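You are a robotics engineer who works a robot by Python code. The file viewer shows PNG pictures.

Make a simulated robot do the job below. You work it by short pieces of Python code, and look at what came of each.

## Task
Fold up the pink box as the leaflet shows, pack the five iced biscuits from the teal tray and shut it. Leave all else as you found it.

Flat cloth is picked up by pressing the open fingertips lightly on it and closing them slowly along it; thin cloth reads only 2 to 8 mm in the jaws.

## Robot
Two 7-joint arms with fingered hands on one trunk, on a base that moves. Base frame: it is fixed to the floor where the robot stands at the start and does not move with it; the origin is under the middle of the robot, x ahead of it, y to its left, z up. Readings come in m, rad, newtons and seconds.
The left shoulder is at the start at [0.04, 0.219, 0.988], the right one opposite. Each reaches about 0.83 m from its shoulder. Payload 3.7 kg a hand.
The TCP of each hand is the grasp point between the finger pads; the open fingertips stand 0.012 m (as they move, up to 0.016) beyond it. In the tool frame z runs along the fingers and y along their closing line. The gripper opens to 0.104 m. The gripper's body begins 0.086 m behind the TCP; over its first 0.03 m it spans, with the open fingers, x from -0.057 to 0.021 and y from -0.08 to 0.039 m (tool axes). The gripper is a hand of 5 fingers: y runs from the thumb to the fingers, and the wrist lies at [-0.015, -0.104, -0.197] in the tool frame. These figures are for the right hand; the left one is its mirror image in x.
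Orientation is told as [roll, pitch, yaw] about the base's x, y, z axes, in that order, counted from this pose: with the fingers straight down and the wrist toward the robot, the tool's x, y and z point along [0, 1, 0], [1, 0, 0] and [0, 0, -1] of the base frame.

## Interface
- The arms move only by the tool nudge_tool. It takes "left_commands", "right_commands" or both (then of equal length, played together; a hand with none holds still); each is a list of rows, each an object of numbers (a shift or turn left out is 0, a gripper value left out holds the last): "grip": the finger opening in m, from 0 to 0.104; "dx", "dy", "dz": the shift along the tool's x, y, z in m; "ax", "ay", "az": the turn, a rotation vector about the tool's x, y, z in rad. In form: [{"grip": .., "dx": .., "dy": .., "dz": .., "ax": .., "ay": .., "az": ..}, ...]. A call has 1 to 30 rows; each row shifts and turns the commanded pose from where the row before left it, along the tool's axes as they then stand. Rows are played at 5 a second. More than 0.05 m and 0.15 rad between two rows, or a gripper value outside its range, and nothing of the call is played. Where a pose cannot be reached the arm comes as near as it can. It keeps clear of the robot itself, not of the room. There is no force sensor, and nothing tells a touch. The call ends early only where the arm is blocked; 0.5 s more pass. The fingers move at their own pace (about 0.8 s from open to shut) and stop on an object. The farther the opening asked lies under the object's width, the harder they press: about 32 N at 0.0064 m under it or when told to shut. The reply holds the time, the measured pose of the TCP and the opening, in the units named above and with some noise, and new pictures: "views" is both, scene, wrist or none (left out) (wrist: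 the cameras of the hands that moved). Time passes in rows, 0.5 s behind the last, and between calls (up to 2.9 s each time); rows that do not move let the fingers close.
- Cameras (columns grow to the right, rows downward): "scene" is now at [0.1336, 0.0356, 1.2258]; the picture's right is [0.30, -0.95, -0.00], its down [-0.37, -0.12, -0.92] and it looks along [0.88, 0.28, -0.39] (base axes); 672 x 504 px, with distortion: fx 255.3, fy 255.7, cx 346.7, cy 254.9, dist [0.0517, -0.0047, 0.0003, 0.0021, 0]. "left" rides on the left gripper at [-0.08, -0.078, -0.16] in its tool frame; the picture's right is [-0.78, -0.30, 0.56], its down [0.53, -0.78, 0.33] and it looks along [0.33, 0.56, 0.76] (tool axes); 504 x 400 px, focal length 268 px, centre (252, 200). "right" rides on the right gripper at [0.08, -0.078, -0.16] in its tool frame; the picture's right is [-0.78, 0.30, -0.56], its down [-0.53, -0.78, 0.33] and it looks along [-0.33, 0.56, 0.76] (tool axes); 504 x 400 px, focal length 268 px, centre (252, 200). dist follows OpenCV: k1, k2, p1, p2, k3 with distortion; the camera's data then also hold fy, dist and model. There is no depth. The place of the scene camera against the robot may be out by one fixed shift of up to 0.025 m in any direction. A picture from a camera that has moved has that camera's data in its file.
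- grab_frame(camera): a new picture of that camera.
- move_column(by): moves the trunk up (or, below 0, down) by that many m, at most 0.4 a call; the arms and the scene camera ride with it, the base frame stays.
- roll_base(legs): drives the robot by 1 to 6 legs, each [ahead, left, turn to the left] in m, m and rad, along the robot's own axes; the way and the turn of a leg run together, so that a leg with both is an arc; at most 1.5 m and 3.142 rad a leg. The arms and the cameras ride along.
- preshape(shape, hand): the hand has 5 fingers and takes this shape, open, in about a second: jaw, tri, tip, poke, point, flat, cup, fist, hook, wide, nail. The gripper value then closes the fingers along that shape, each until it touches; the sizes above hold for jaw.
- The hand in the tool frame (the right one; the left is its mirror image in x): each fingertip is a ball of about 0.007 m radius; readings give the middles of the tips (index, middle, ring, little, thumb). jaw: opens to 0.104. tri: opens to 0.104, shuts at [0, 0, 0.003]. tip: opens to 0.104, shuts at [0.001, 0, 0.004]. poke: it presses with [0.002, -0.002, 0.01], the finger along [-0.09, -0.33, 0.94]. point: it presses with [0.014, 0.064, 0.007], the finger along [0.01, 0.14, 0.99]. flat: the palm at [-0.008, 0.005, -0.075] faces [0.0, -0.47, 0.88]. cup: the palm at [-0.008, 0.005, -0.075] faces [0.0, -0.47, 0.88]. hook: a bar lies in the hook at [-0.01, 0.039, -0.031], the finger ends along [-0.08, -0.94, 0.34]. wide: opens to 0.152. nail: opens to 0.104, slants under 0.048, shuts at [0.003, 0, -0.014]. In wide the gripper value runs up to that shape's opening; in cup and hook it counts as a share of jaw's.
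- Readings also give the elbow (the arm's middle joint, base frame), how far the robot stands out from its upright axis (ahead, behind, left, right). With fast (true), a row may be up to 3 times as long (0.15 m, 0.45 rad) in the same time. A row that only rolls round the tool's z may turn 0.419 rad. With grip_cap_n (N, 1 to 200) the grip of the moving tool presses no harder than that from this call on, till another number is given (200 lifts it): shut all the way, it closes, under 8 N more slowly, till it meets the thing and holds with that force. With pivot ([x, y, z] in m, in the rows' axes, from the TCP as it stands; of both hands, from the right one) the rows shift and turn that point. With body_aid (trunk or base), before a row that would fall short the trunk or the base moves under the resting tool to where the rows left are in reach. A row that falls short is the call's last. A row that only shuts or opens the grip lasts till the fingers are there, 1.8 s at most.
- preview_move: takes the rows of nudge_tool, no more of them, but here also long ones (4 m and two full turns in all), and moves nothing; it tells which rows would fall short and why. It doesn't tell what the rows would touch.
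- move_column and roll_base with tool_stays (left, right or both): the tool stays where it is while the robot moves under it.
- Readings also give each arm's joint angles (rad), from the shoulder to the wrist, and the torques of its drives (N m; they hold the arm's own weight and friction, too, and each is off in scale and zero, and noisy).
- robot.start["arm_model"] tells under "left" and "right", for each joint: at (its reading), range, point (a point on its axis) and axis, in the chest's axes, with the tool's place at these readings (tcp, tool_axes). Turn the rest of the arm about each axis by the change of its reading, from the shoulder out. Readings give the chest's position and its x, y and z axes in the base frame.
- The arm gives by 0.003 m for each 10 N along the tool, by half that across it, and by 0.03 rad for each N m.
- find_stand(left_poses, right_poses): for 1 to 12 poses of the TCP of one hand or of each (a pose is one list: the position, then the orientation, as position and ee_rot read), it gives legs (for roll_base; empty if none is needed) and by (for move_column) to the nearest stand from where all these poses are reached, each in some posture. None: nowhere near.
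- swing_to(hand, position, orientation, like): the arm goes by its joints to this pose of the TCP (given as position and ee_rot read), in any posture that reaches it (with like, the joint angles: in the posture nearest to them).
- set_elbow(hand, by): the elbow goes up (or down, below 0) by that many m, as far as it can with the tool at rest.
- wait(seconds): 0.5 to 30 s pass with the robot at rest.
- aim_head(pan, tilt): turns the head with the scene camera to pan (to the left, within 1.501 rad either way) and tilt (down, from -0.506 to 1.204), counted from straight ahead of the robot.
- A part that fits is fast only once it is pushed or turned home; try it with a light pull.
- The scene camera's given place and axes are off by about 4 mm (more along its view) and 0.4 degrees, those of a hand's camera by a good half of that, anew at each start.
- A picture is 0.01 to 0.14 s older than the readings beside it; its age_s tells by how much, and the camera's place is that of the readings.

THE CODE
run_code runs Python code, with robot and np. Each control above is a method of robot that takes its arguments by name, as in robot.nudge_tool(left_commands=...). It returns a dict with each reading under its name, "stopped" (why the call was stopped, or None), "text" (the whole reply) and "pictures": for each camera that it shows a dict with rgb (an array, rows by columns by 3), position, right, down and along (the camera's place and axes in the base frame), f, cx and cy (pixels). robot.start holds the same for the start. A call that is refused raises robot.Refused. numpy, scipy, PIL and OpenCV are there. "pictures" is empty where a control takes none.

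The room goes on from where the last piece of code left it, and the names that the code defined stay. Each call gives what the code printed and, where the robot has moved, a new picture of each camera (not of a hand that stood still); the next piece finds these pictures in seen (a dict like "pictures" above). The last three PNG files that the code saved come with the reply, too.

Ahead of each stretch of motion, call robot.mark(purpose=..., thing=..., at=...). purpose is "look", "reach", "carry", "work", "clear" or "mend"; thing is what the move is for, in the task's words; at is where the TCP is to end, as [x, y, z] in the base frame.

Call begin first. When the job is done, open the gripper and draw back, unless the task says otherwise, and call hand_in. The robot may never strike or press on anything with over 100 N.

Request:
begin()

```text
The code runs in /workdir/runs/start0.
time_s: 0.0
left_position: [0.4928, 0.2492, 0.9981]
left_ee_rot: [0.0, -0.001, 0.0]
left_grip_width: 0.1034
left_shape: jaw
left_fingertips: [[-0.0056, 0.0583, 0.0026], [0.0114, 0.059, 0.0042], [0.0283, 0.0602, 0.0003], [0.0432, 0.0576, -0.0189], [0.0001, -0.0588, 0.0021]]
left_joint angles: [1.44, 0.735, -0.616, 1.815, 1.075, -2.011, 0.693]
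left_joint torques: [12.78, 2.51, 4.88, -0.73, -0.51, 0.47, 0.4]
left_elbow: [0.2806, 0.4243, 0.9728]
right_position: [0.4904, -0.1401, 0.9338]
right_ee_rot: [0.0, 0.002, 0.001]
right_grip_width: 0.1038
right_shape: jaw
right_fingertips: [[0.0062, 0.0582, 0.003], [-0.0108, 0.0586, 0.0046], [-0.0279, 0.0587, 0.0005], [-0.0427, 0.0564, -0.0193], [0.0005, -0.059, 0.0021]]
right_joint angles: [1.555, 0.661, -1.052, 1.943, -2.028, 1.808, -2.053]
right_joint torques: [15.16, -0.1, 8.22, -0.16, -0.69, -0.26, -0.31]
right_elbow: [0.2989, -0.3977, 0.9919]
trunk travel left (down, up): [-0.225, 0.246]
robot x, y, heading: [-0.0001, -0.0002, -0.005]
stands out: [0.57, 0.427, 0.503, 0.474]
chest position: [0.0021, 0.0004, 0.987]
chest axes: [[1.0, 0.0, -0.0017], [0.0, 1.0, -0.0004], [0.0017, 0.0004, 1.0]]
head pan, tilt: [0.305, 0.394]
at 0 s; pictures: scene, right, left
```

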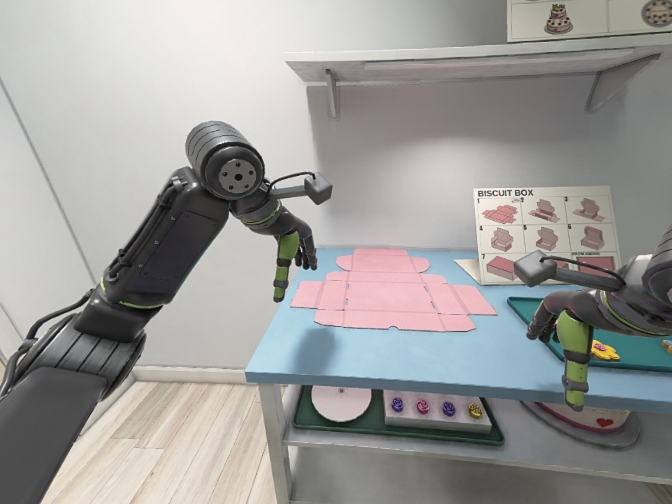

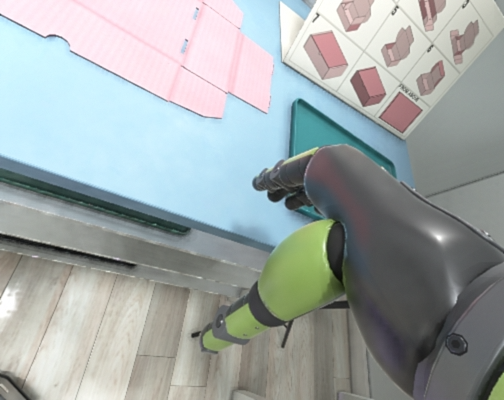

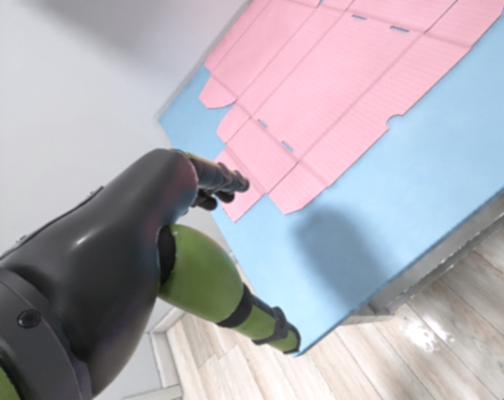

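```python
import cv2, json
from PIL import Image
print(robot.start.keys())
P=robot.start['pictures']
for k,v in P.items():
    print(k,{a:(b if a!='rgb' else b.shape) for a,b in v.items()})
def crop(p,x0,y0,x1,y1,s,name):
    im=p['rgb'] if isinstance(p,dict) else p
    c=cv2.resize(np.ascontiguousarray(im[y0:y1,x0:x1]),None,fx=s,fy=s,interpolation=cv2.INTER_CUBIC)
    Image.fromarray(c).save(name)
crop(P['scene'],460,175,640,300,6,'a.png')
crop(P['right'],270,0,504,160,5,'b.png')
crop(P['scene'],270,230,520,345,5,'c.png')
print(robot.start['arm_model'])
print([m for m in dir(robot) if not m.startswith('_')])
```

```text
dict_keys(['stopped', 'text', 'time_s', 'left_position', 'left_ee_rot', 'left_grip_width', 'left_shape', 'left_fingertips', 'left_joint angles', 'left_joint torques', 'left_elbow', 'right_position', 'right_ee_rot', 'right_grip_width', 'right_shape', 'right_fingertips', 'right_joint angles', 'right_joint torques', 'right_elbow', 'trunk travel left (down, up)', 'robot x, y, heading', 'stands out', 'chest position', 'chest axes', 'head pan, tilt', 'pictures', 'arm_model'])
scene {'position': array([0.1336, 0.0356, 1.2258]), 'right': array([ 3.006e-01, -9.538e-01, -2.000e-04]), 'down': array([-0.3674, -0.1156, -0.9229]), 'along': array([ 0.8802,  0.2775, -0.3852]), 'f': 255.3, 'cx': 346.7, 'cy': 254.9, 'fy': 255.7, 'dist': array([ 0.0517, -0.0047,  0.0003,  0.0021,  0.    ]), 'model': 'radial', 'age_s': 0.023, 'rgb': (504, 672, 3)}
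right {'position': array([ 0.4139, -0.0582,  1.0938]), 'right': array([ 0.2961, -0.7768,  0.5559]), 'down': array([-0.777 , -0.5343, -0.3328]), 'along': array([ 0.5554, -0.3333, -0.7618]), 'f': 267.5, 'cx': 252.0, 'cy': 200.0, 'age_s': 0.018, 'rgb': (400, 504, 3)}
left {'position': array([0.4157, 0.1702, 1.1575]), 'right': array([-0.2952, -0.7769, -0.5561]), 'down': array([-0.7779,  0.5334, -0.3322]), 'along': array([ 0.5547,  0.3345, -0.7619]), 'f': 267.5, 'cx': 252.0, 'cy': 200.0, 'age_s': 0.025, 'rgb': (400, 504, 3)}
{'left': {'at': [1.43972, 0.73461, -0.61628, 1.81514, 1.07512, -2.01132, 0.69377], 'range': [[-1.15192, 2.96706], [-0.40143, 2.56563], [-2.56563, 2.56563], [0.03491, 2.51327], [-2.86234, 2.86234], [-2.00713, 2.00713], [-3.00197, 3.00197]], 'point': [[0.0383, 0.1502, 0.0007], [0.0383, 0.2188, 0.0007], [0.1083, 0.2826, -0.0083], [0.2815, 0.4228, -0.0143], [0.326, 0.3795, 0.0586], [0.3851, 0.2643, 0.2099], [0.4183, 0.2644, 0.166]], 'axis': [[0.0, -1.0, -0.0004], [0.1289, -0.0004, 0.9917], [-0.7359, -0.6704, 0.0954], [0.4679, -0.6053, -0.644], [-0.297, 0.5786, -0.7596], [-0.5097, -0.7687, -0.3863], [-0.6037, -0.0003, 0.7972]], 'slides': [False, False, False, False, False, False, False], 'tcp': [0.49, 0.2494, 0.0129], 'tool_axes': [[0.0, 1.0, 0.0004], [1.0, 0.0, 0.0024], [0.0024, 0.0004, -1.0]]}, 'right': {'at': [1.55474, 0.66183, -1.05191, 1.94168, -2.02842, 1.80746, -2.05321], 'range': [[-1.15192, 2.96706], [-0.40143, 2.56563], [-2.56563, 2.56563], [0.03491, 2.51327], [-2.86234, 2.86234], [-2.00713, 2.00713], [-3.00197, 3.00197]], 'point': [[0.0383, -0.151, 0.0006], [0.0383, -0.2195, 0.0006], [0.1134, -0.278, -0.0005], [0.2993, -0.4007, 0.0067], [0.3384, -0.3266, 0.053], [0.3818, -0.1551, 0.1445], [0.415, -0.1551, 0.1007]], 'axis': [[0.0, -1.0, -0.0004], [-0.0144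, 0.0004, -0.9999], [0.7888, -0.6145, -0.0116], [-0.2922, -0.3915, 0.8725], [0.218, 0.8611, 0.4594], [-0.7063, 0.4641, -0.5346], [0.6037, 0.0003, -0.7972]], 'slides': [False, False, False, False, False, False, False], 'tcp': [0.4867, -0.1401, -0.0525], 'tool_axes': [[0.0, 1.0, 0.0003], [1.0, 0.0, 0.0023], [0.0023, 0.0003, -1.0]]}}
['Refused', 'start']
at 0 s; pictures: a.png, b.png, c.png
```

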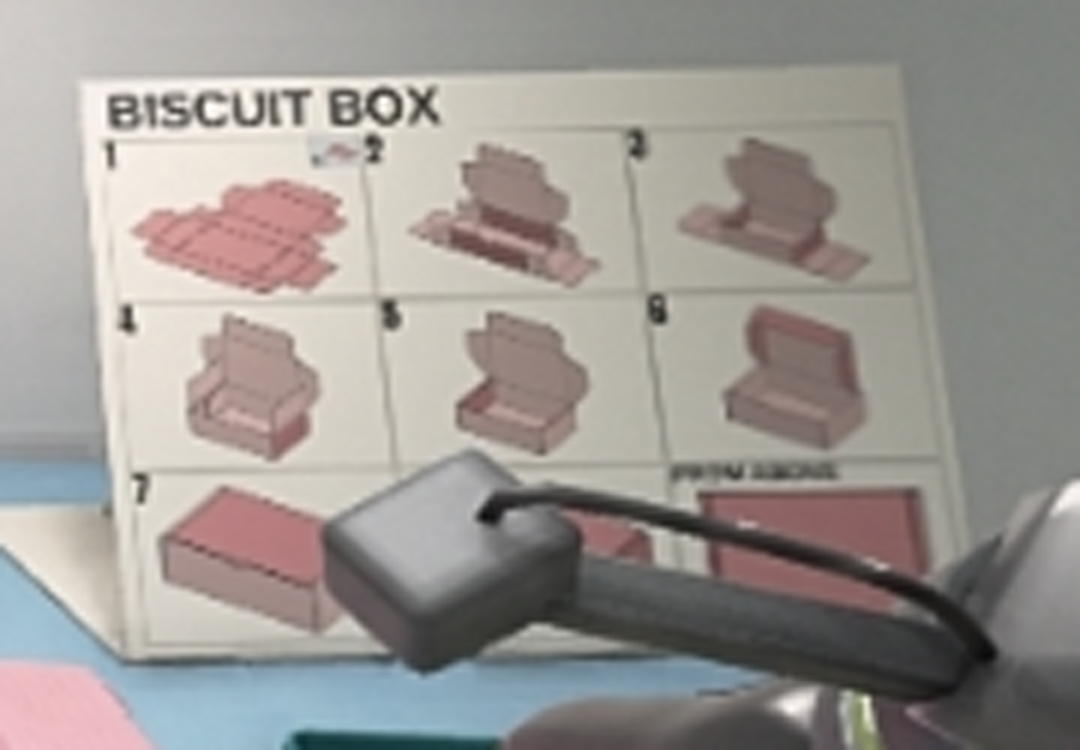

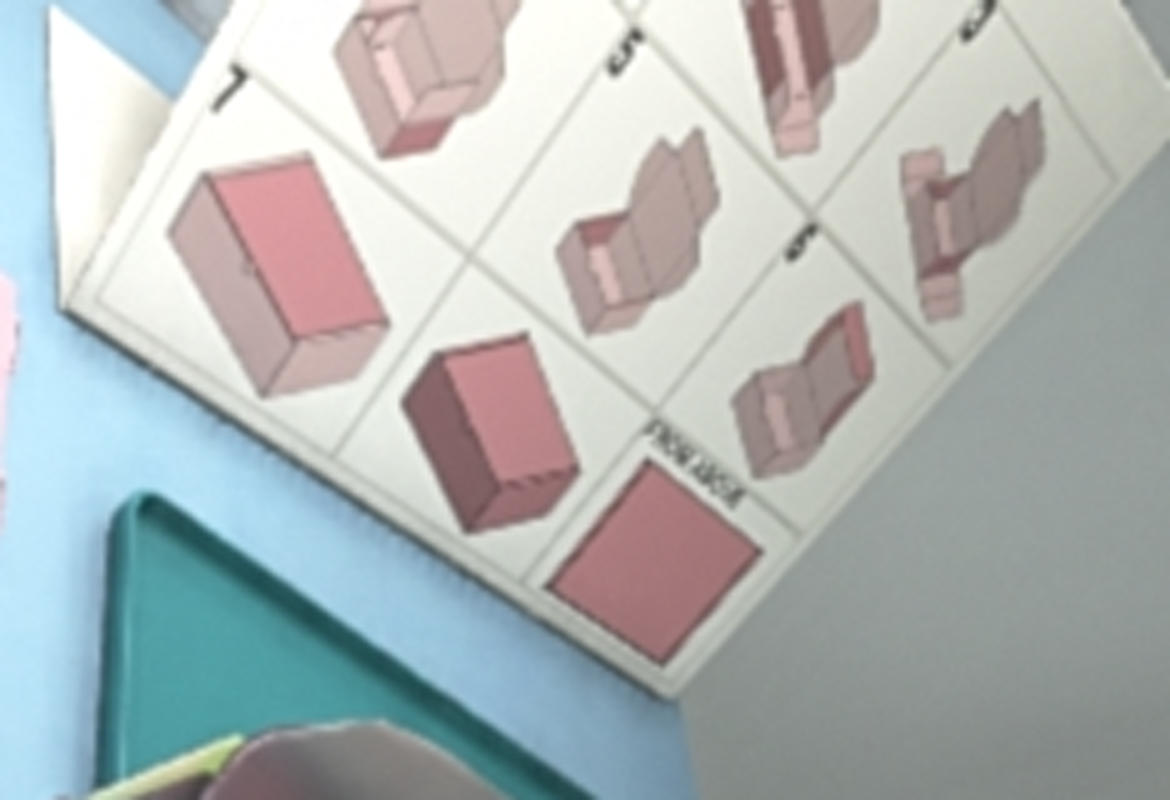

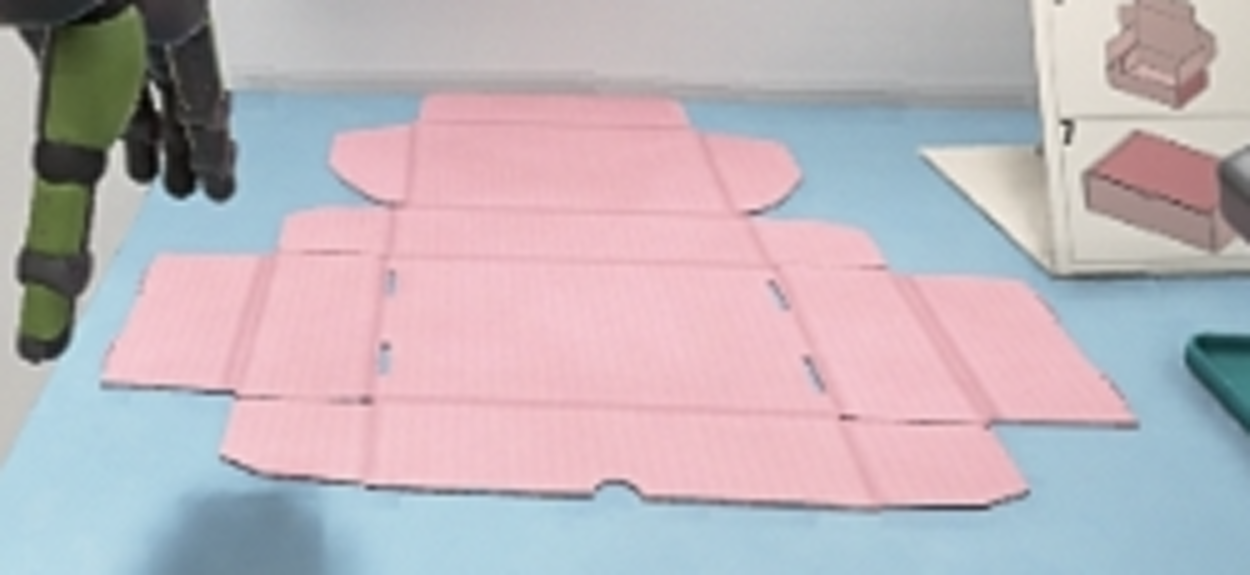

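```python
from scipy.spatial.transform import Rotation as Rot
from scipy.optimize import least_squares
np.set_printoptions(precision=4,suppress=True,linewidth=160)
def Kof(p): return np.array([[p['f'],0,p['cx']],[0,p.get('fy',p['f']),p['cy']],[0,0,1.]])
def Rc(p): return np.array([p['right'],p['down'],p['along']],float)
def ray(p,uv):
    uv=np.array(uv,float).reshape(-1,1,2)
    d=np.array(p.get('dist',np.zeros(5)),float)
    n=cv2.undistortPoints(uv,Kof(p),d).reshape(-1,2)
    r=np.c_[n,np.ones(len(n))]@Rc(p)
    return r/np.linalg.norm(r,axis=1,keepdims=True)
def proj(p,X):
    X=np.array(X,float).reshape(-1,3)
    c=(X-p['position'])@Rc(p).T
    d=np.array(p.get('dist',np.zeros(5)),float)
    uv,_=cv2.projectPoints(c.reshape(-1,1,3),np.zeros(3),np.zeros(3),Kof(p),d)
    return uv.reshape(-1,2)
def onz(p,uv,z):
    r=ray(p,uv); t=(z-p['position'][2])/r[:,2]
    return p['position']+r*t[:,None]
def tri(obs):
    A=np.zeros((3,3));b=np.zeros(3)
    for p,uv in obs:
        r=ray(p,uv)[0];M=np.eye(3)-np.outer(r,r);A+=M;b+=M@p['position']
    X=np.linalg.solve(A,b)
    return X,[np.round(proj(p,X)[0]-np.array(uv),1) for p,uv in obs]
def gridcrop(p,x0,y0,x1,y1,s,name,step=10,pts=None,lines=None):
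    im=p['rgb'] if isinstance(p,dict) else p
    c=cv2.resize(np.ascontiguousarray(im[y0:y1,x0:x1]),None,fx=s,fy=s,interpolation=cv2.INTER_CUBIC)
    f=lambda u,v:(int(round((u-x0+.5)*s)),int(round((v-y0+.5)*s)))
    if step:
        for u in range((x0//step+1)*step,x1,step):
            a=f(u,y0)[0];cv2.line(c,(a,0),(a,8),(255,0,0),1)
            if u%(2*step)==0: cv2.putText(c,str(u),(a-12,20),0,0.4,(255,0,0),1)
        for v in range((y0//step+1)*step,y1,step):
            a=f(x0,v)[1];cv2.line(c,(0,a),(8,a),(255,0,0),1)
            if v%(2*step)==0: cv2.putText(c,str(v),(10,a+4),0,0.4,(255,0,0),1)
    if pts is not None:
        for u,v in pts: cv2.circle(c,f(u,v),3,(255,255,0),1)
    if lines is not None:
        for L in lines:
            for a,b in zip(L[:-1],L[1:]): cv2.line(c,f(*a),f(*b),(0,160,0),1,cv2.LINE_AA)
    Image.fromarray(c).save(name)
gridcrop(P['left'],180,0,504,240,4,'a.png')
gridcrop(P['right'],0,0,300,150,4,'b.png')
```

```text
at 0 s; pictures: a.png, b.png
```

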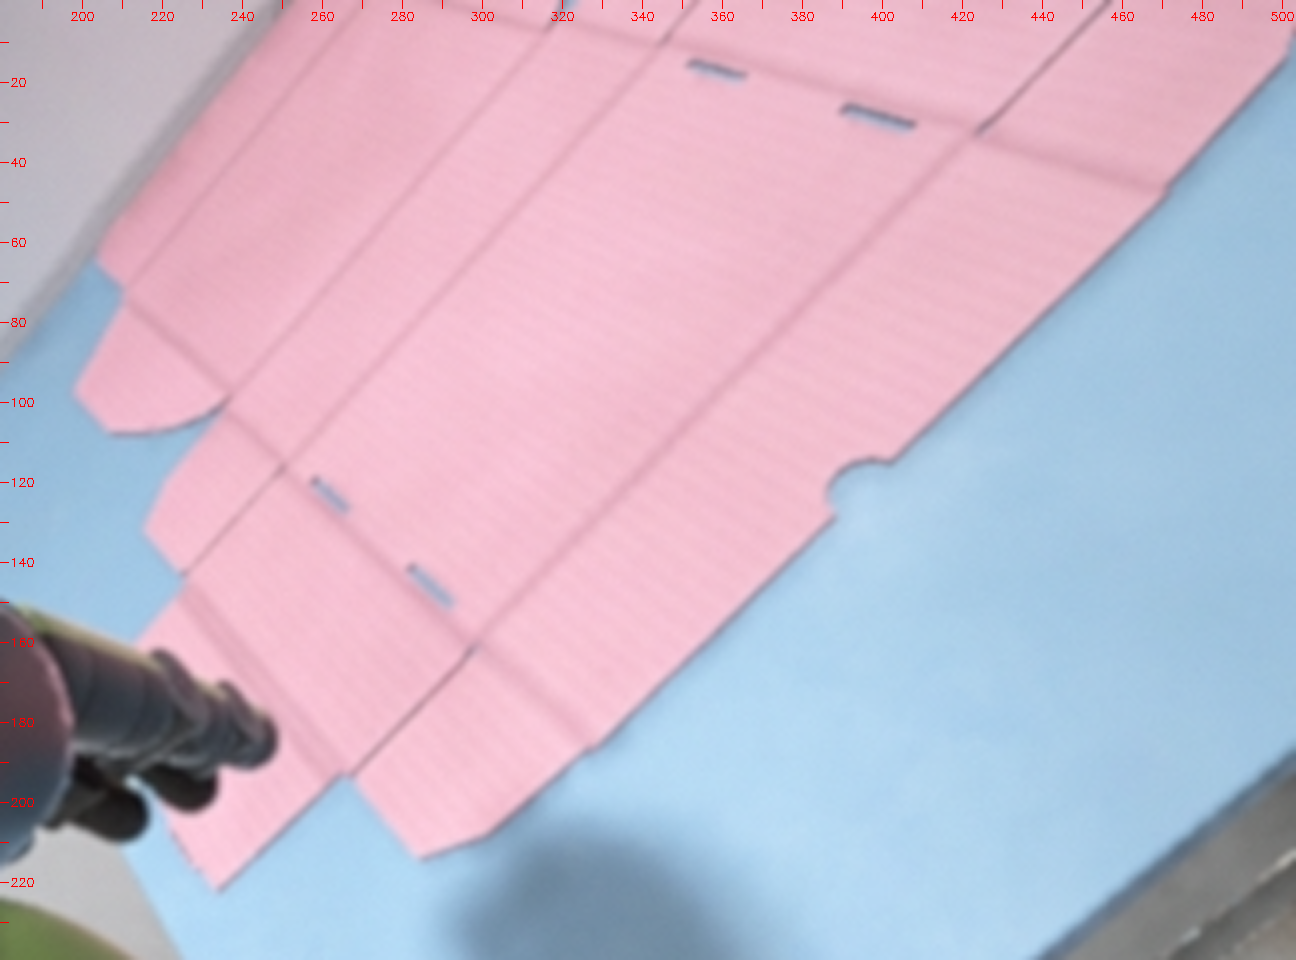

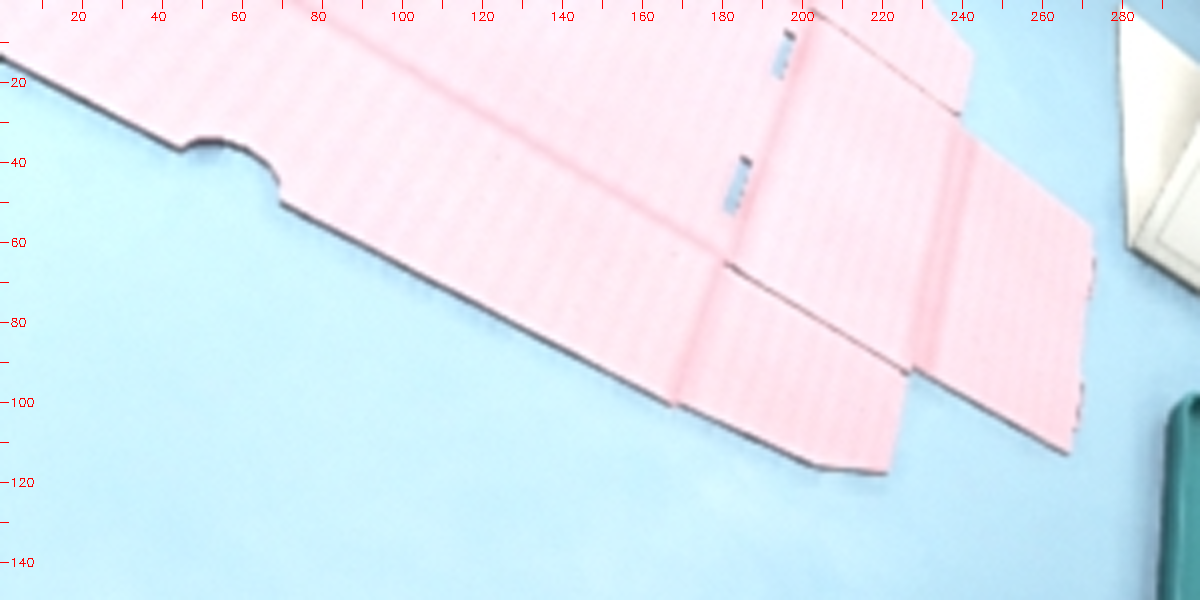

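```python
L,R,S=P['left'],P['right'],P['scene']
pairs=[((388.3,128.5),(44,37)),((402,115),(69.3,50.3)),((423.5,33),(180,65)),((471,47.5),(167.5,101)),((399,28.5),(184,46)),((358.5,17),(195.3,13.3))]
for a,b in pairs: print(tri([(L,a),(R,b)]))
def topview(p,z,x0,x1,y0,y1,res=0.0005):
    xs=np.arange(x1,x0,-res);ys=np.arange(y1,y0,-res)
    X,Y=np.meshgrid(xs,ys,indexing='ij')
    W=np.stack([X,Y,np.full_like(X,z)],-1).reshape(-1,3)
    c=(W-p['position'])@Rc(p).T
    n=c[:,:2]/np.maximum(c[:,2:],1e-3)
    d=p.get('dist')
    if d is not None:
        r2=(n**2).sum(1);k1,k2,p1,p2,k3=d
        rad=1+k1*r2+k2*r2**2+k3*r2**3
        n=np.c_[n[:,0]*rad+2*p1*n[:,0]*n[:,1]+p2*(r2+2*n[:,0]**2),n[:,1]*rad+p1*(r2+2*n[:,1]**2)+2*p2*n[:,0]*n[:,1]]
    u=(n[:,0]*p['f']+p['cx']).reshape(X.shape).astype(np.float32);v=(n[:,1]*p.get('fy',p['f'])+p['cy']).reshape(X.shape).astype(np.float32)
    return cv2.remap(p['rgb'],u,v,cv2.INTER_CUBIC)
def topsave(p,z,x0,x1,y0,y1,name,res=0.0005,g=0.05,img=None):
    im=topview(p,z,x0,x1,y0,y1,res) if img is None else img.copy()
    for x in np.arange(np.ceil(x0/g)*g,x1,g):
        r=int(round((x1-x)/res));cv2.putText(im,'%.2f'%x,(2,r-2),0,0.4,(255,0,0),1)
        for y in np.arange(np.ceil(y0/g)*g,y1,g):
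            cv2.drawMarker(im,(int(round((y1-y)/res)),r),(255,0,0),0,7,1)
    for y in np.arange(np.ceil(y0/g)*g,y1,g):
        cv2.putText(im,'%.2f'%y,(int((y1-y)/res)-15,12),0,0.4,(255,0,0),1)
    Image.fromarray(im).save(name)
```

```text
(array([0.6257, 0.1003, 0.8302]), [array([-0.1, -0.3]), array([-0.4,  0.3])])
(array([0.631 , 0.0787, 0.8303]), [array([-0.1, -0.1]), array([-0.2,  0.2])])
(array([ 0.7194, -0.007 ,  0.8322]), [array([0. , 0.1]), array([ 0. , -0.1])])
(array([ 0.6566, -0.0226,  0.8302]), [array([-0.,  0.]), array([-0., -0.])])
(array([0.7548, 0.0049, 0.8323]), [array([0., 0.]), array([-0., -0.])])
(array([0.8321, 0.0243, 0.8325]), [array([0. , 0.2]), array([ 0.1, -0.1])])
at 0 s; pictures: none, as the robot has not moved
```

```python
topsave(L,0.832,0.55,1.15,-0.2,0.45,'a.png',res=0.0006)
robot.mark(purpose='look',thing='teal tray and pink box',at=[0.49,-0.14,0.934])
r=robot.aim_head(pan=-0.15,tilt=0.6)
S1=r['pictures']['scene']
print(r['text'])
```

```text
time_s: 1.3
left_position: [0.4929, 0.2492, 0.9979]
left_ee_rot: [0.0, -0.001, 0.0]
left_grip_width: 0.1034
left_shape: jaw
left_fingertips: [[-0.0056, 0.0583, 0.0026], [0.0114, 0.059, 0.0042], [0.0283, 0.0602, 0.0003], [0.0432, 0.0576, -0.0189], [0.0001, -0.0588, 0.0021]]
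left_joint angles: [1.44, 0.735, -0.616, 1.813, 1.075, -2.011, 0.693]
left_joint torques: [12.92, 2.38, 4.64, -0.67, -0.48, 0.47, 0.41]
left_elbow: [0.2839, 0.422, 0.9698]
right_position: [0.4904, -0.1401, 0.9338]
right_ee_rot: [0.0, 0.002, 0.001]
right_grip_width: 0.1038
right_shape: jaw
right_fingertips: [[0.0062, 0.0582, 0.003], [-0.0108, 0.0586, 0.0046], [-0.0279, 0.0587, 0.0005], [-0.0427, 0.0564, -0.0193], [0.0005, -0.059, 0.0021]]
right_joint angles: [1.555, 0.661, -1.052, 1.941, -2.028, 1.808, -2.054]
right_joint torques: [15.0, -0.06, 8.03, -0.05, -0.69, -0.26, -0.29]
right_elbow: [0.2989, -0.3977, 0.9919]
trunk travel left (down, up): [-0.225, 0.246]
robot x, y, heading: [-0.0001, -0.0002, -0.005]
stands out: [0.57, 0.427, 0.503, 0.474]
chest position: [0.0021, 0.0004, 0.987]
chest axes: [[1.0, 0.0, -0.0017], [0.0, 1.0, -0.0004], [0.0017, 0.0004, 1.0]]
head pan, tilt: [-0.15, 0.6]
at 1 s; pictures: scene, a.png
```

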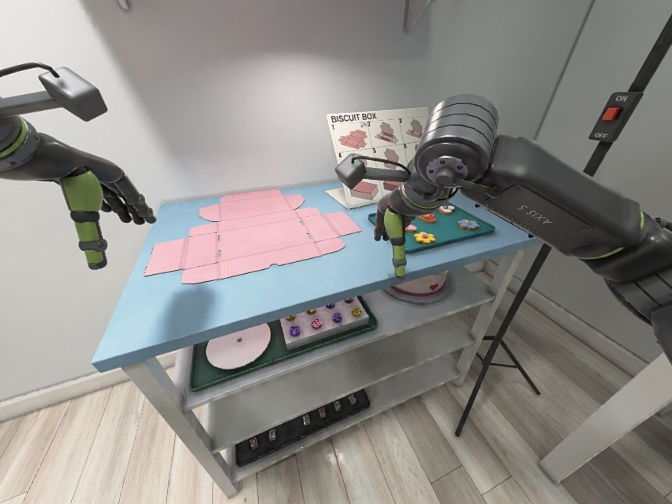

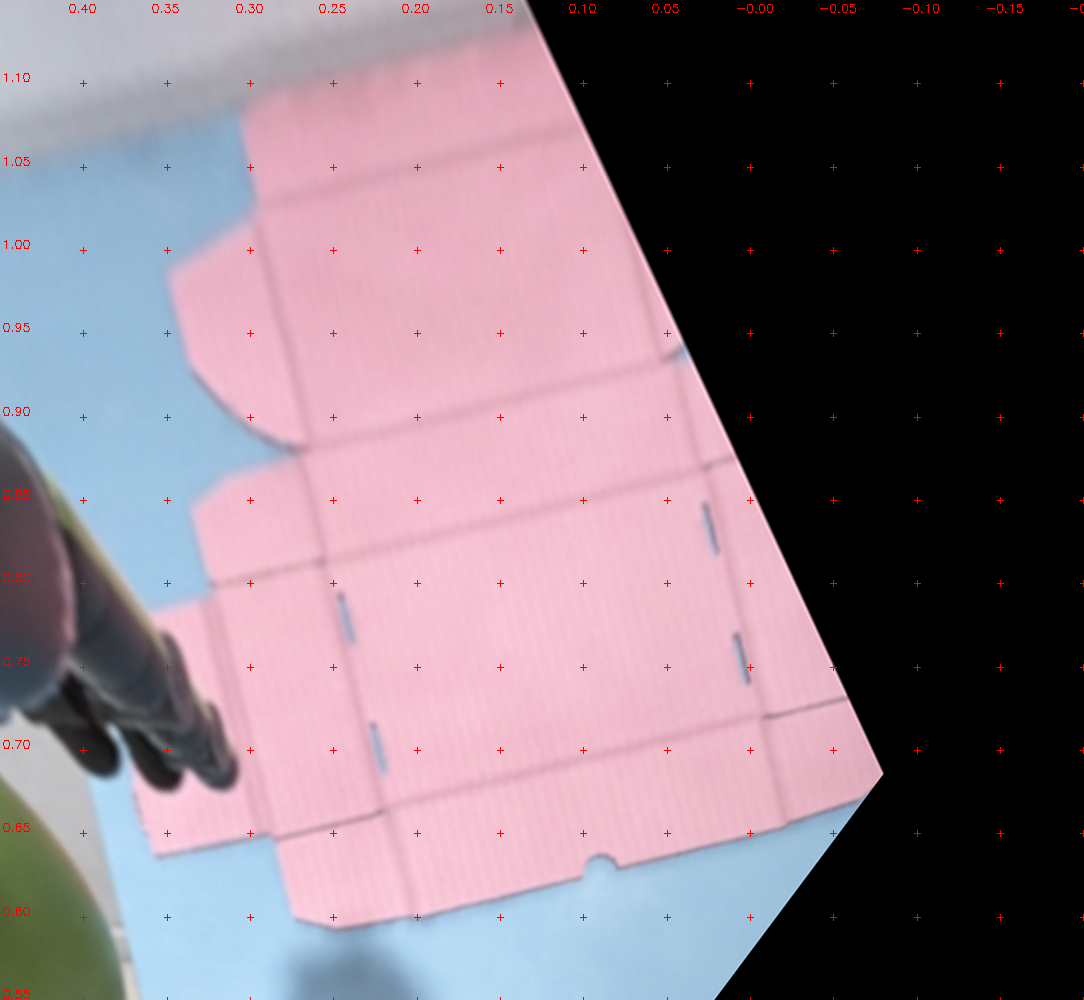

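```python
topsave(S1,0.83,0.35,1.35,-0.9,0.55,'a.png',res=0.0012,g=0.1)
gridcrop(S1,360,180,520,270,7,'b.png')
gridcrop(S1,320,100,440,215,8,'c.png')
print({a:b for a,b in S1.items() if a!='rgb'})
```

```text
{'position': array([ 0.1308, -0.016 ,  1.2023]), 'right': array([-0.1495, -0.9888,  0.0006]), 'down': array([-0.5597,  0.0841, -0.8244]), 'along': array([ 0.8151, -0.1236, -0.5659]), 'f': 255.3, 'cx': 346.7, 'cy': 254.9, 'fy': 255.7, 'dist': array([ 0.0517, -0.0047,  0.0003,  0.0021,  0.    ]), 'model': 'radial', 'age_s': 0.023}
at 1 s; pictures: a.png, b.png, c.png
```

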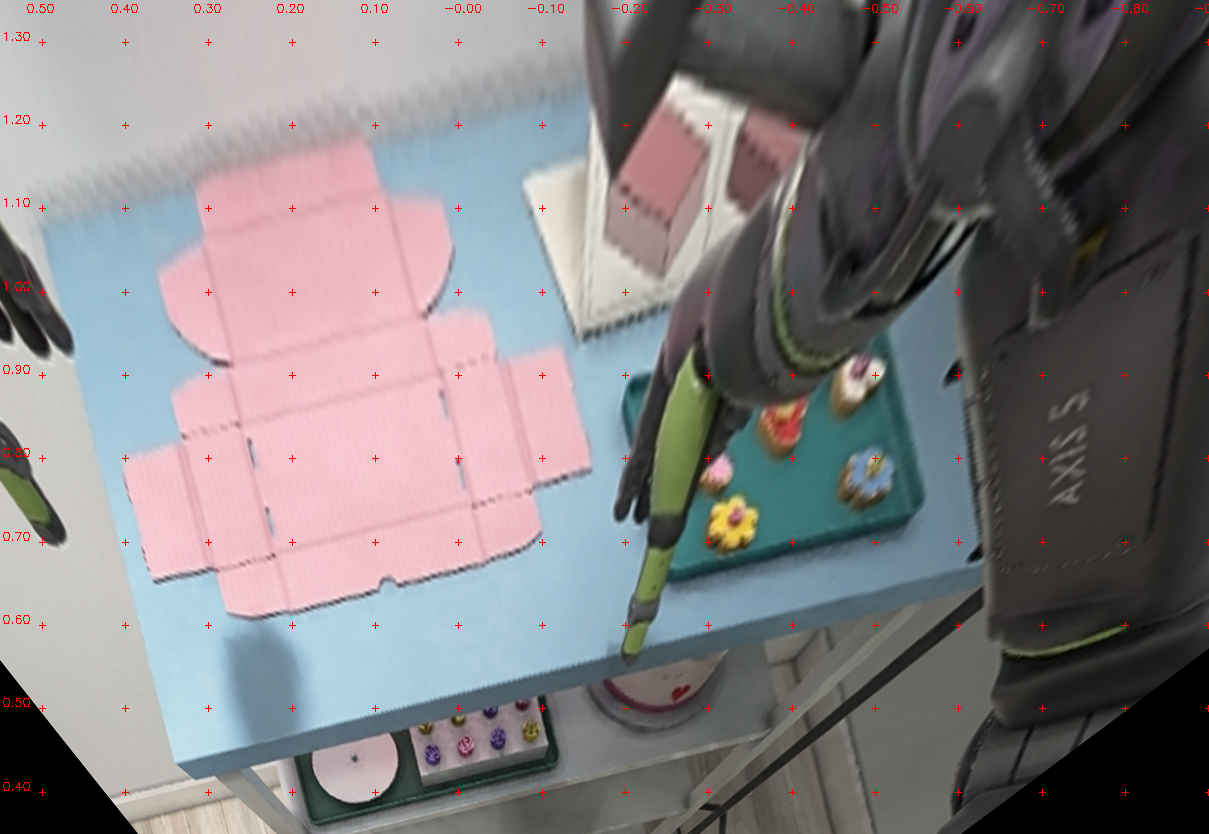

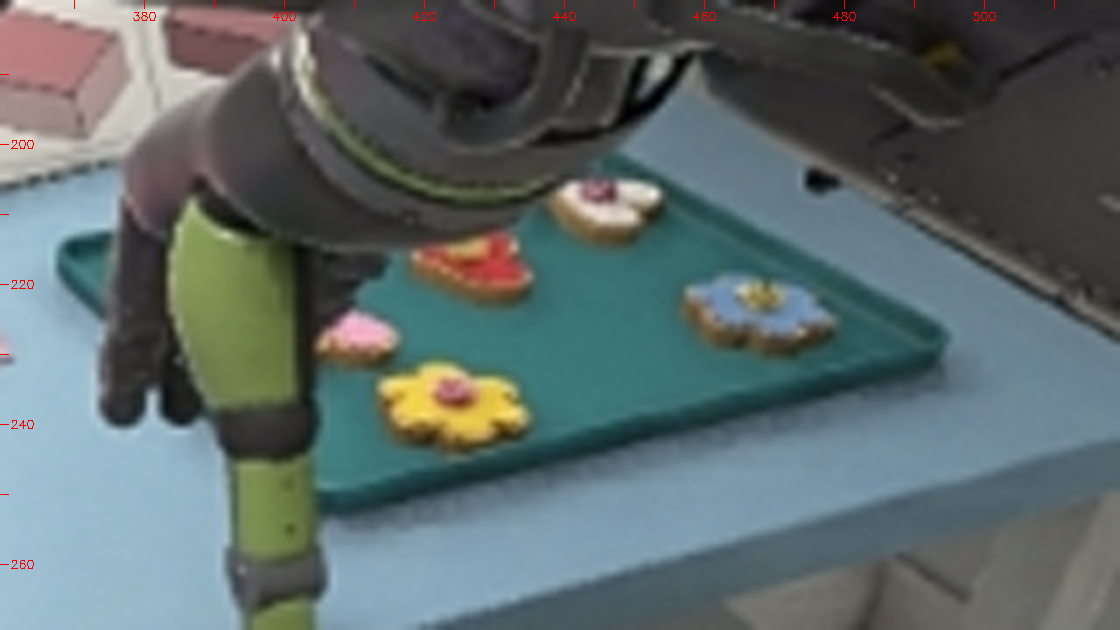

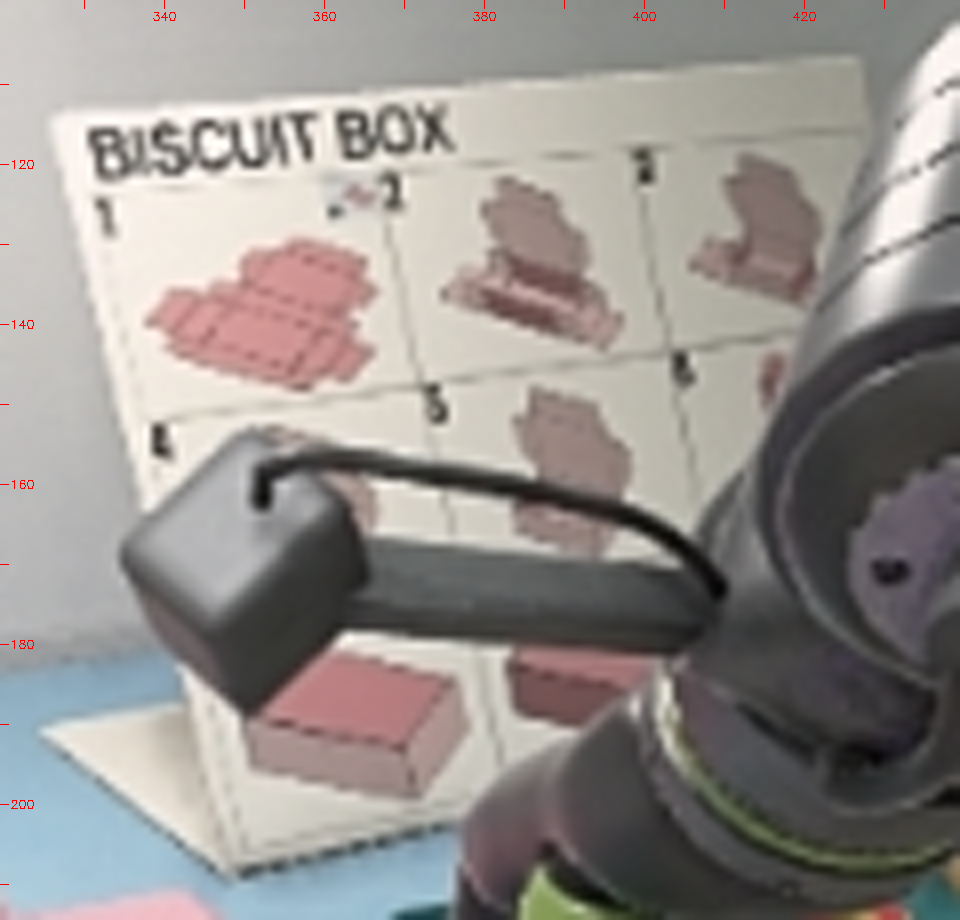

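```python
gridcrop(S,280,240,510,340,6,'a.png')
gridcrop(S1,135,180,370,295,6,'b.png')
topsave(R,0.832,0.45,1.0,-0.3,0.2,'c.png',res=0.0005)
```

```text
at 1 s; pictures: a.png, b.png, c.png
```

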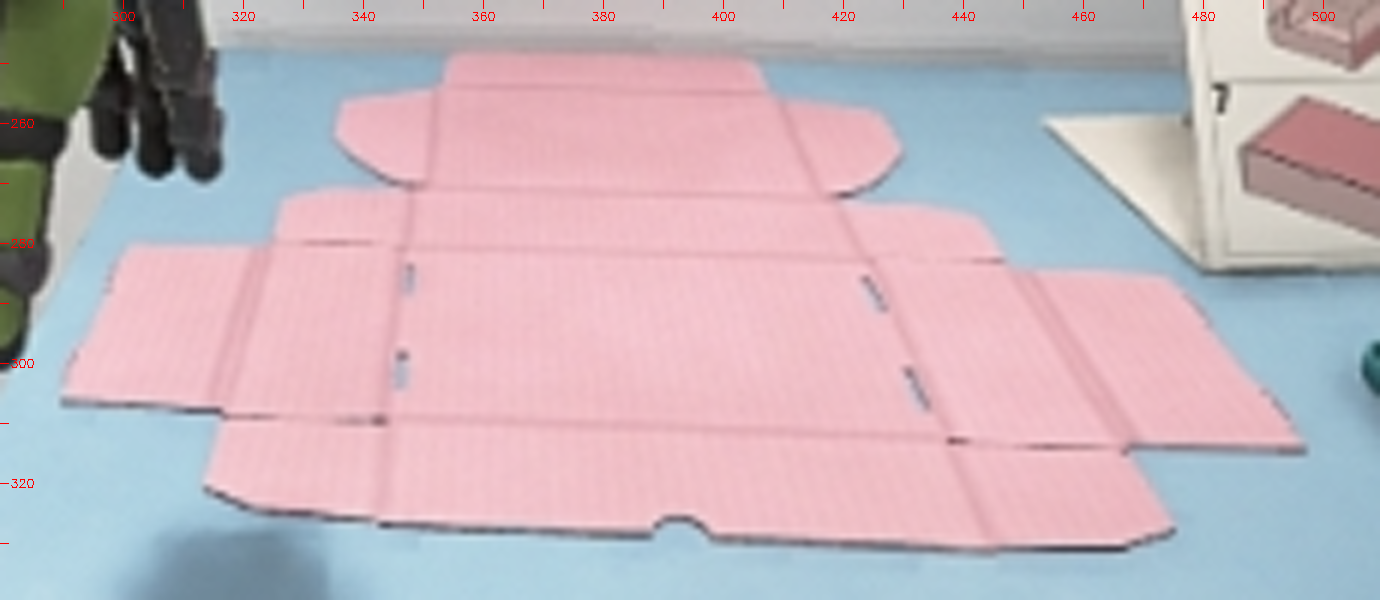

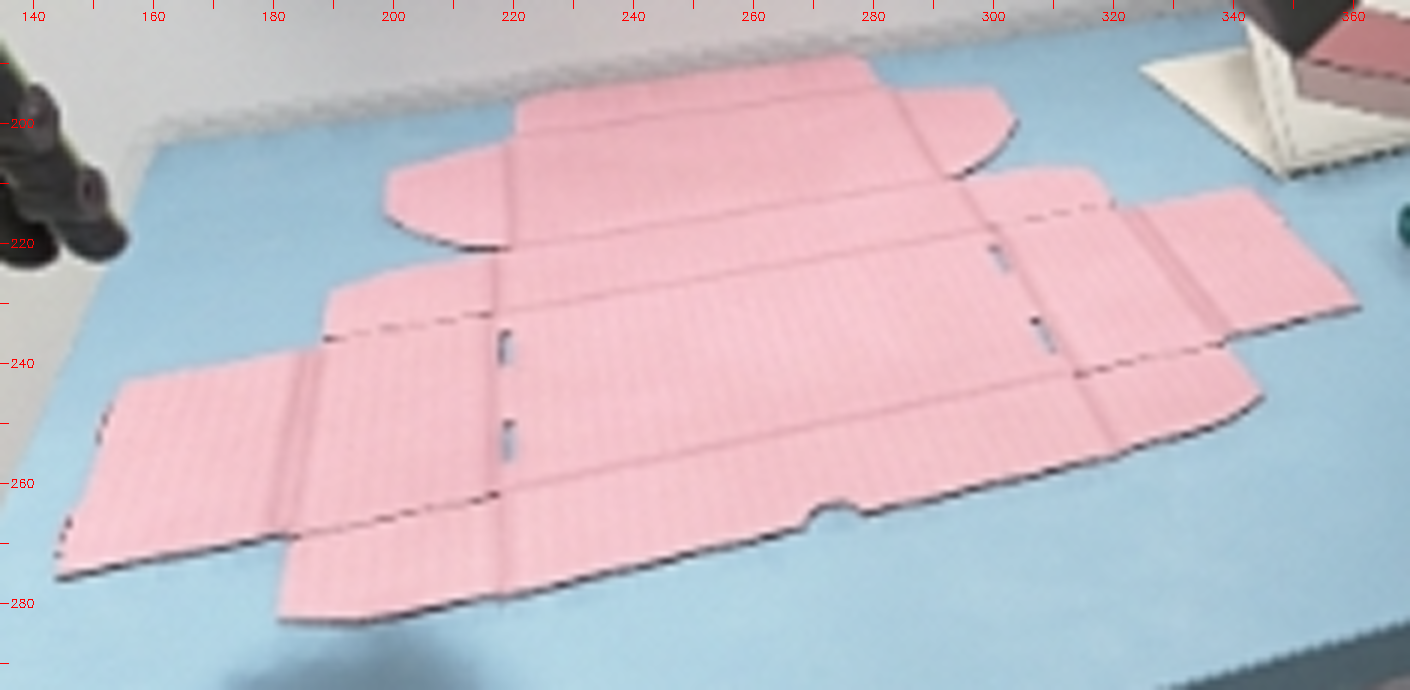

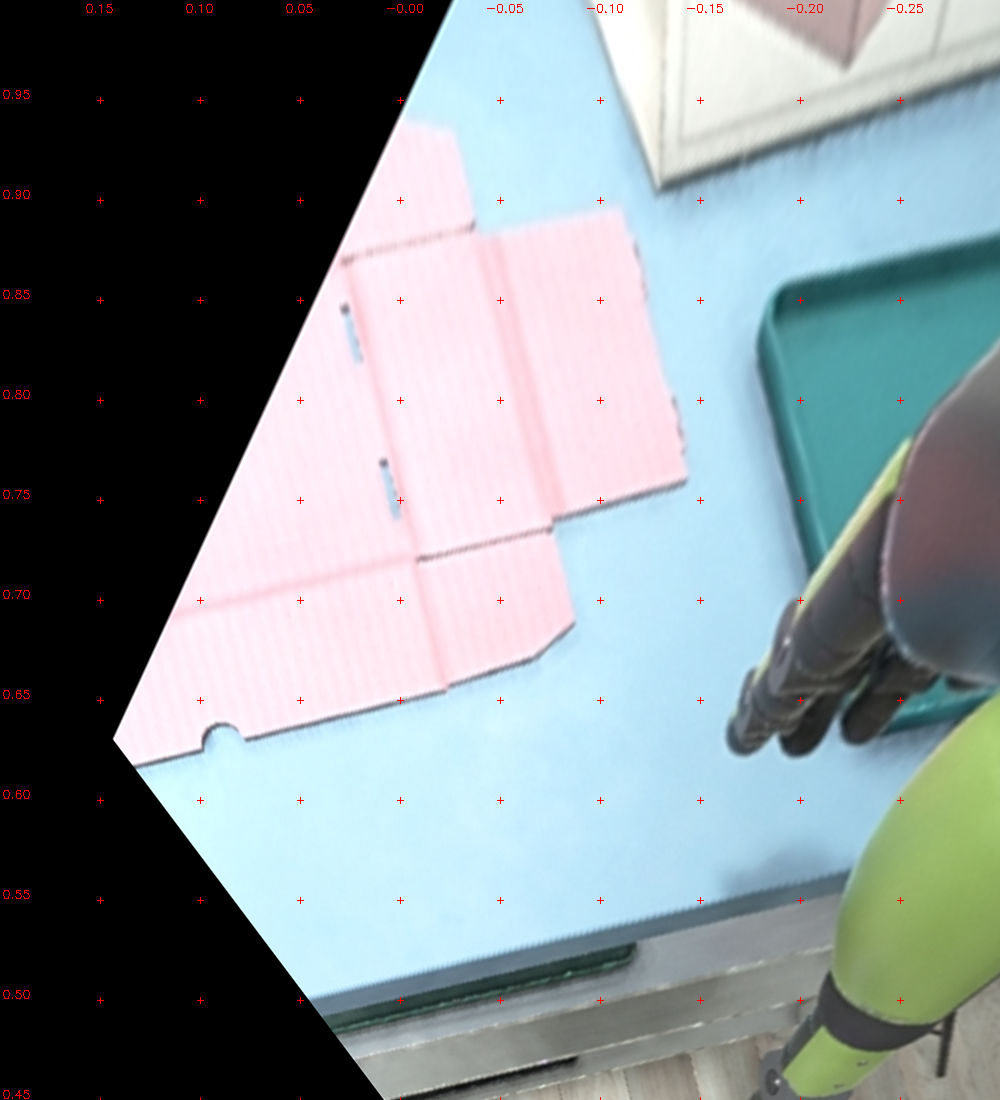

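```python
Z0=0.832
W={'nl':onz(L,(388.3,128.2),Z0)[0],'nr':onz(L,(402,114.7),Z0)[0],'FL':onz(L,(298.5,161),Z0)[0],'FR':onz(L,(423.5,33),Z0)[0],
 'il':onz(L,(234.5,221.8),Z0)[0],'ir':onz(R,(266.5,112.4),Z0)[0],'sLF':onz(L,(287,145.8),Z0)[0],'sLB':onz(L,(262,123.3),Z0)[0],'sRF':onz(L,(399,28.5),Z0)[0],'sRB':onz(L,(358.5,17),Z0)[0]}
o0={'nl':(388.2,328.5),'nr':(398.2,329),'FL':(343.8,309.5),'FR':(437.5,312.8),'il':(289.8,306),'ir':(497,314),'sLF':(346.3,301.2),'sLB':(347.7,285.8),'sRF':(432.3,304.2),'sRB':(425.2,288.3)}
o1={'nl':(268.8,266.6),'nr':(278.2,265),'FL':(217.5,261.8),'FR':(313.7,242),'il':(144,275.6),'ir':(361.2,230.3),'sLF':(219.2,253),'sLB':(218.7,237.3),'sRF':(308.3,235.3),'sRB':(300.8,222.3)}
def adj(p,x):
    q=dict(p);Rm=Rc(p)
    q['position']=p['position']+x[:3]
    Rn=Rot.from_rotvec(x[3:6]).as_matrix()@Rm
    q['right'],q['down'],q['along']=Rn
    return q
def res(x):
    o=[]
    for p,ob in((S,o0),(S1,o1)):
        q=adj(p,x)
        for k in ob:o+=list(proj(q,W[k])[0]-ob[k])
    return np.r_[o,x[3:]/0.007*0.4]
s=least_squares(res,np.zeros(6));print(s.x,np.abs(s.fun).max(),s.fun.std());SC=s.x
for k in W:print(k,W[k])
c=(W['sLF']+W['sLB']+W['sRF']+W['sRB'])/4
d=(W['sLF']+W['sLB']-W['sRF']-W['sRB']);th=np.arctan2(-d[0],d[1]);print(c,th,np.degrees(th))
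def boxview(p,c,th,z,x0,x1,y0,y1,name,res=0.0005,g=0.05):
    q=dict(p);Rz=Rot.from_euler('z',-th).as_matrix()
    q['position']=Rz@(p['position']-np.array([c[0],c[1],0]))
    for k in('right','down','along'):q[k]=Rz@p[k]
    topsave(q,z,x0,x1,y0,y1,name,res,g)
boxview(adj(S,SC),c,th,Z0,-0.32,0.42,-0.45,0.35,'a.png',res=0.0007)
boxview(L,c,th,Z0,-0.17,0.38,-0.2,0.3,'b.png',res=0.0005)
boxview(adj(S1,SC),c,th,Z0,-0.32,0.42,-0.85,0.35,'c.png',res=0.001,g=0.1)
```

```text
[ 0.0088  0.0201 -0.0186 -0.0022 -0.0141  0.0001] 0.8831533535984022 0.3944526633755096
nl [0.6244 0.1006 0.832 ]
nr [0.63  0.079 0.832]
FL [0.6635 0.2191 0.832 ]
FR [ 0.7198 -0.0072  0.832 ]
il [0.6365 0.3557 0.832 ]
ir [ 0.7611 -0.1425  0.832 ]
sLF [0.7015 0.2231 0.832 ]
sLB [0.7787 0.2424 0.832 ]
sRF [0.7552 0.0047 0.832 ]
sRB [0.833  0.0239 0.832 ]
[0.7671 0.1236 0.832 ] 0.242361776945409 13.886306934262993
at 1 s; pictures: a.png, b.png, c.png
```

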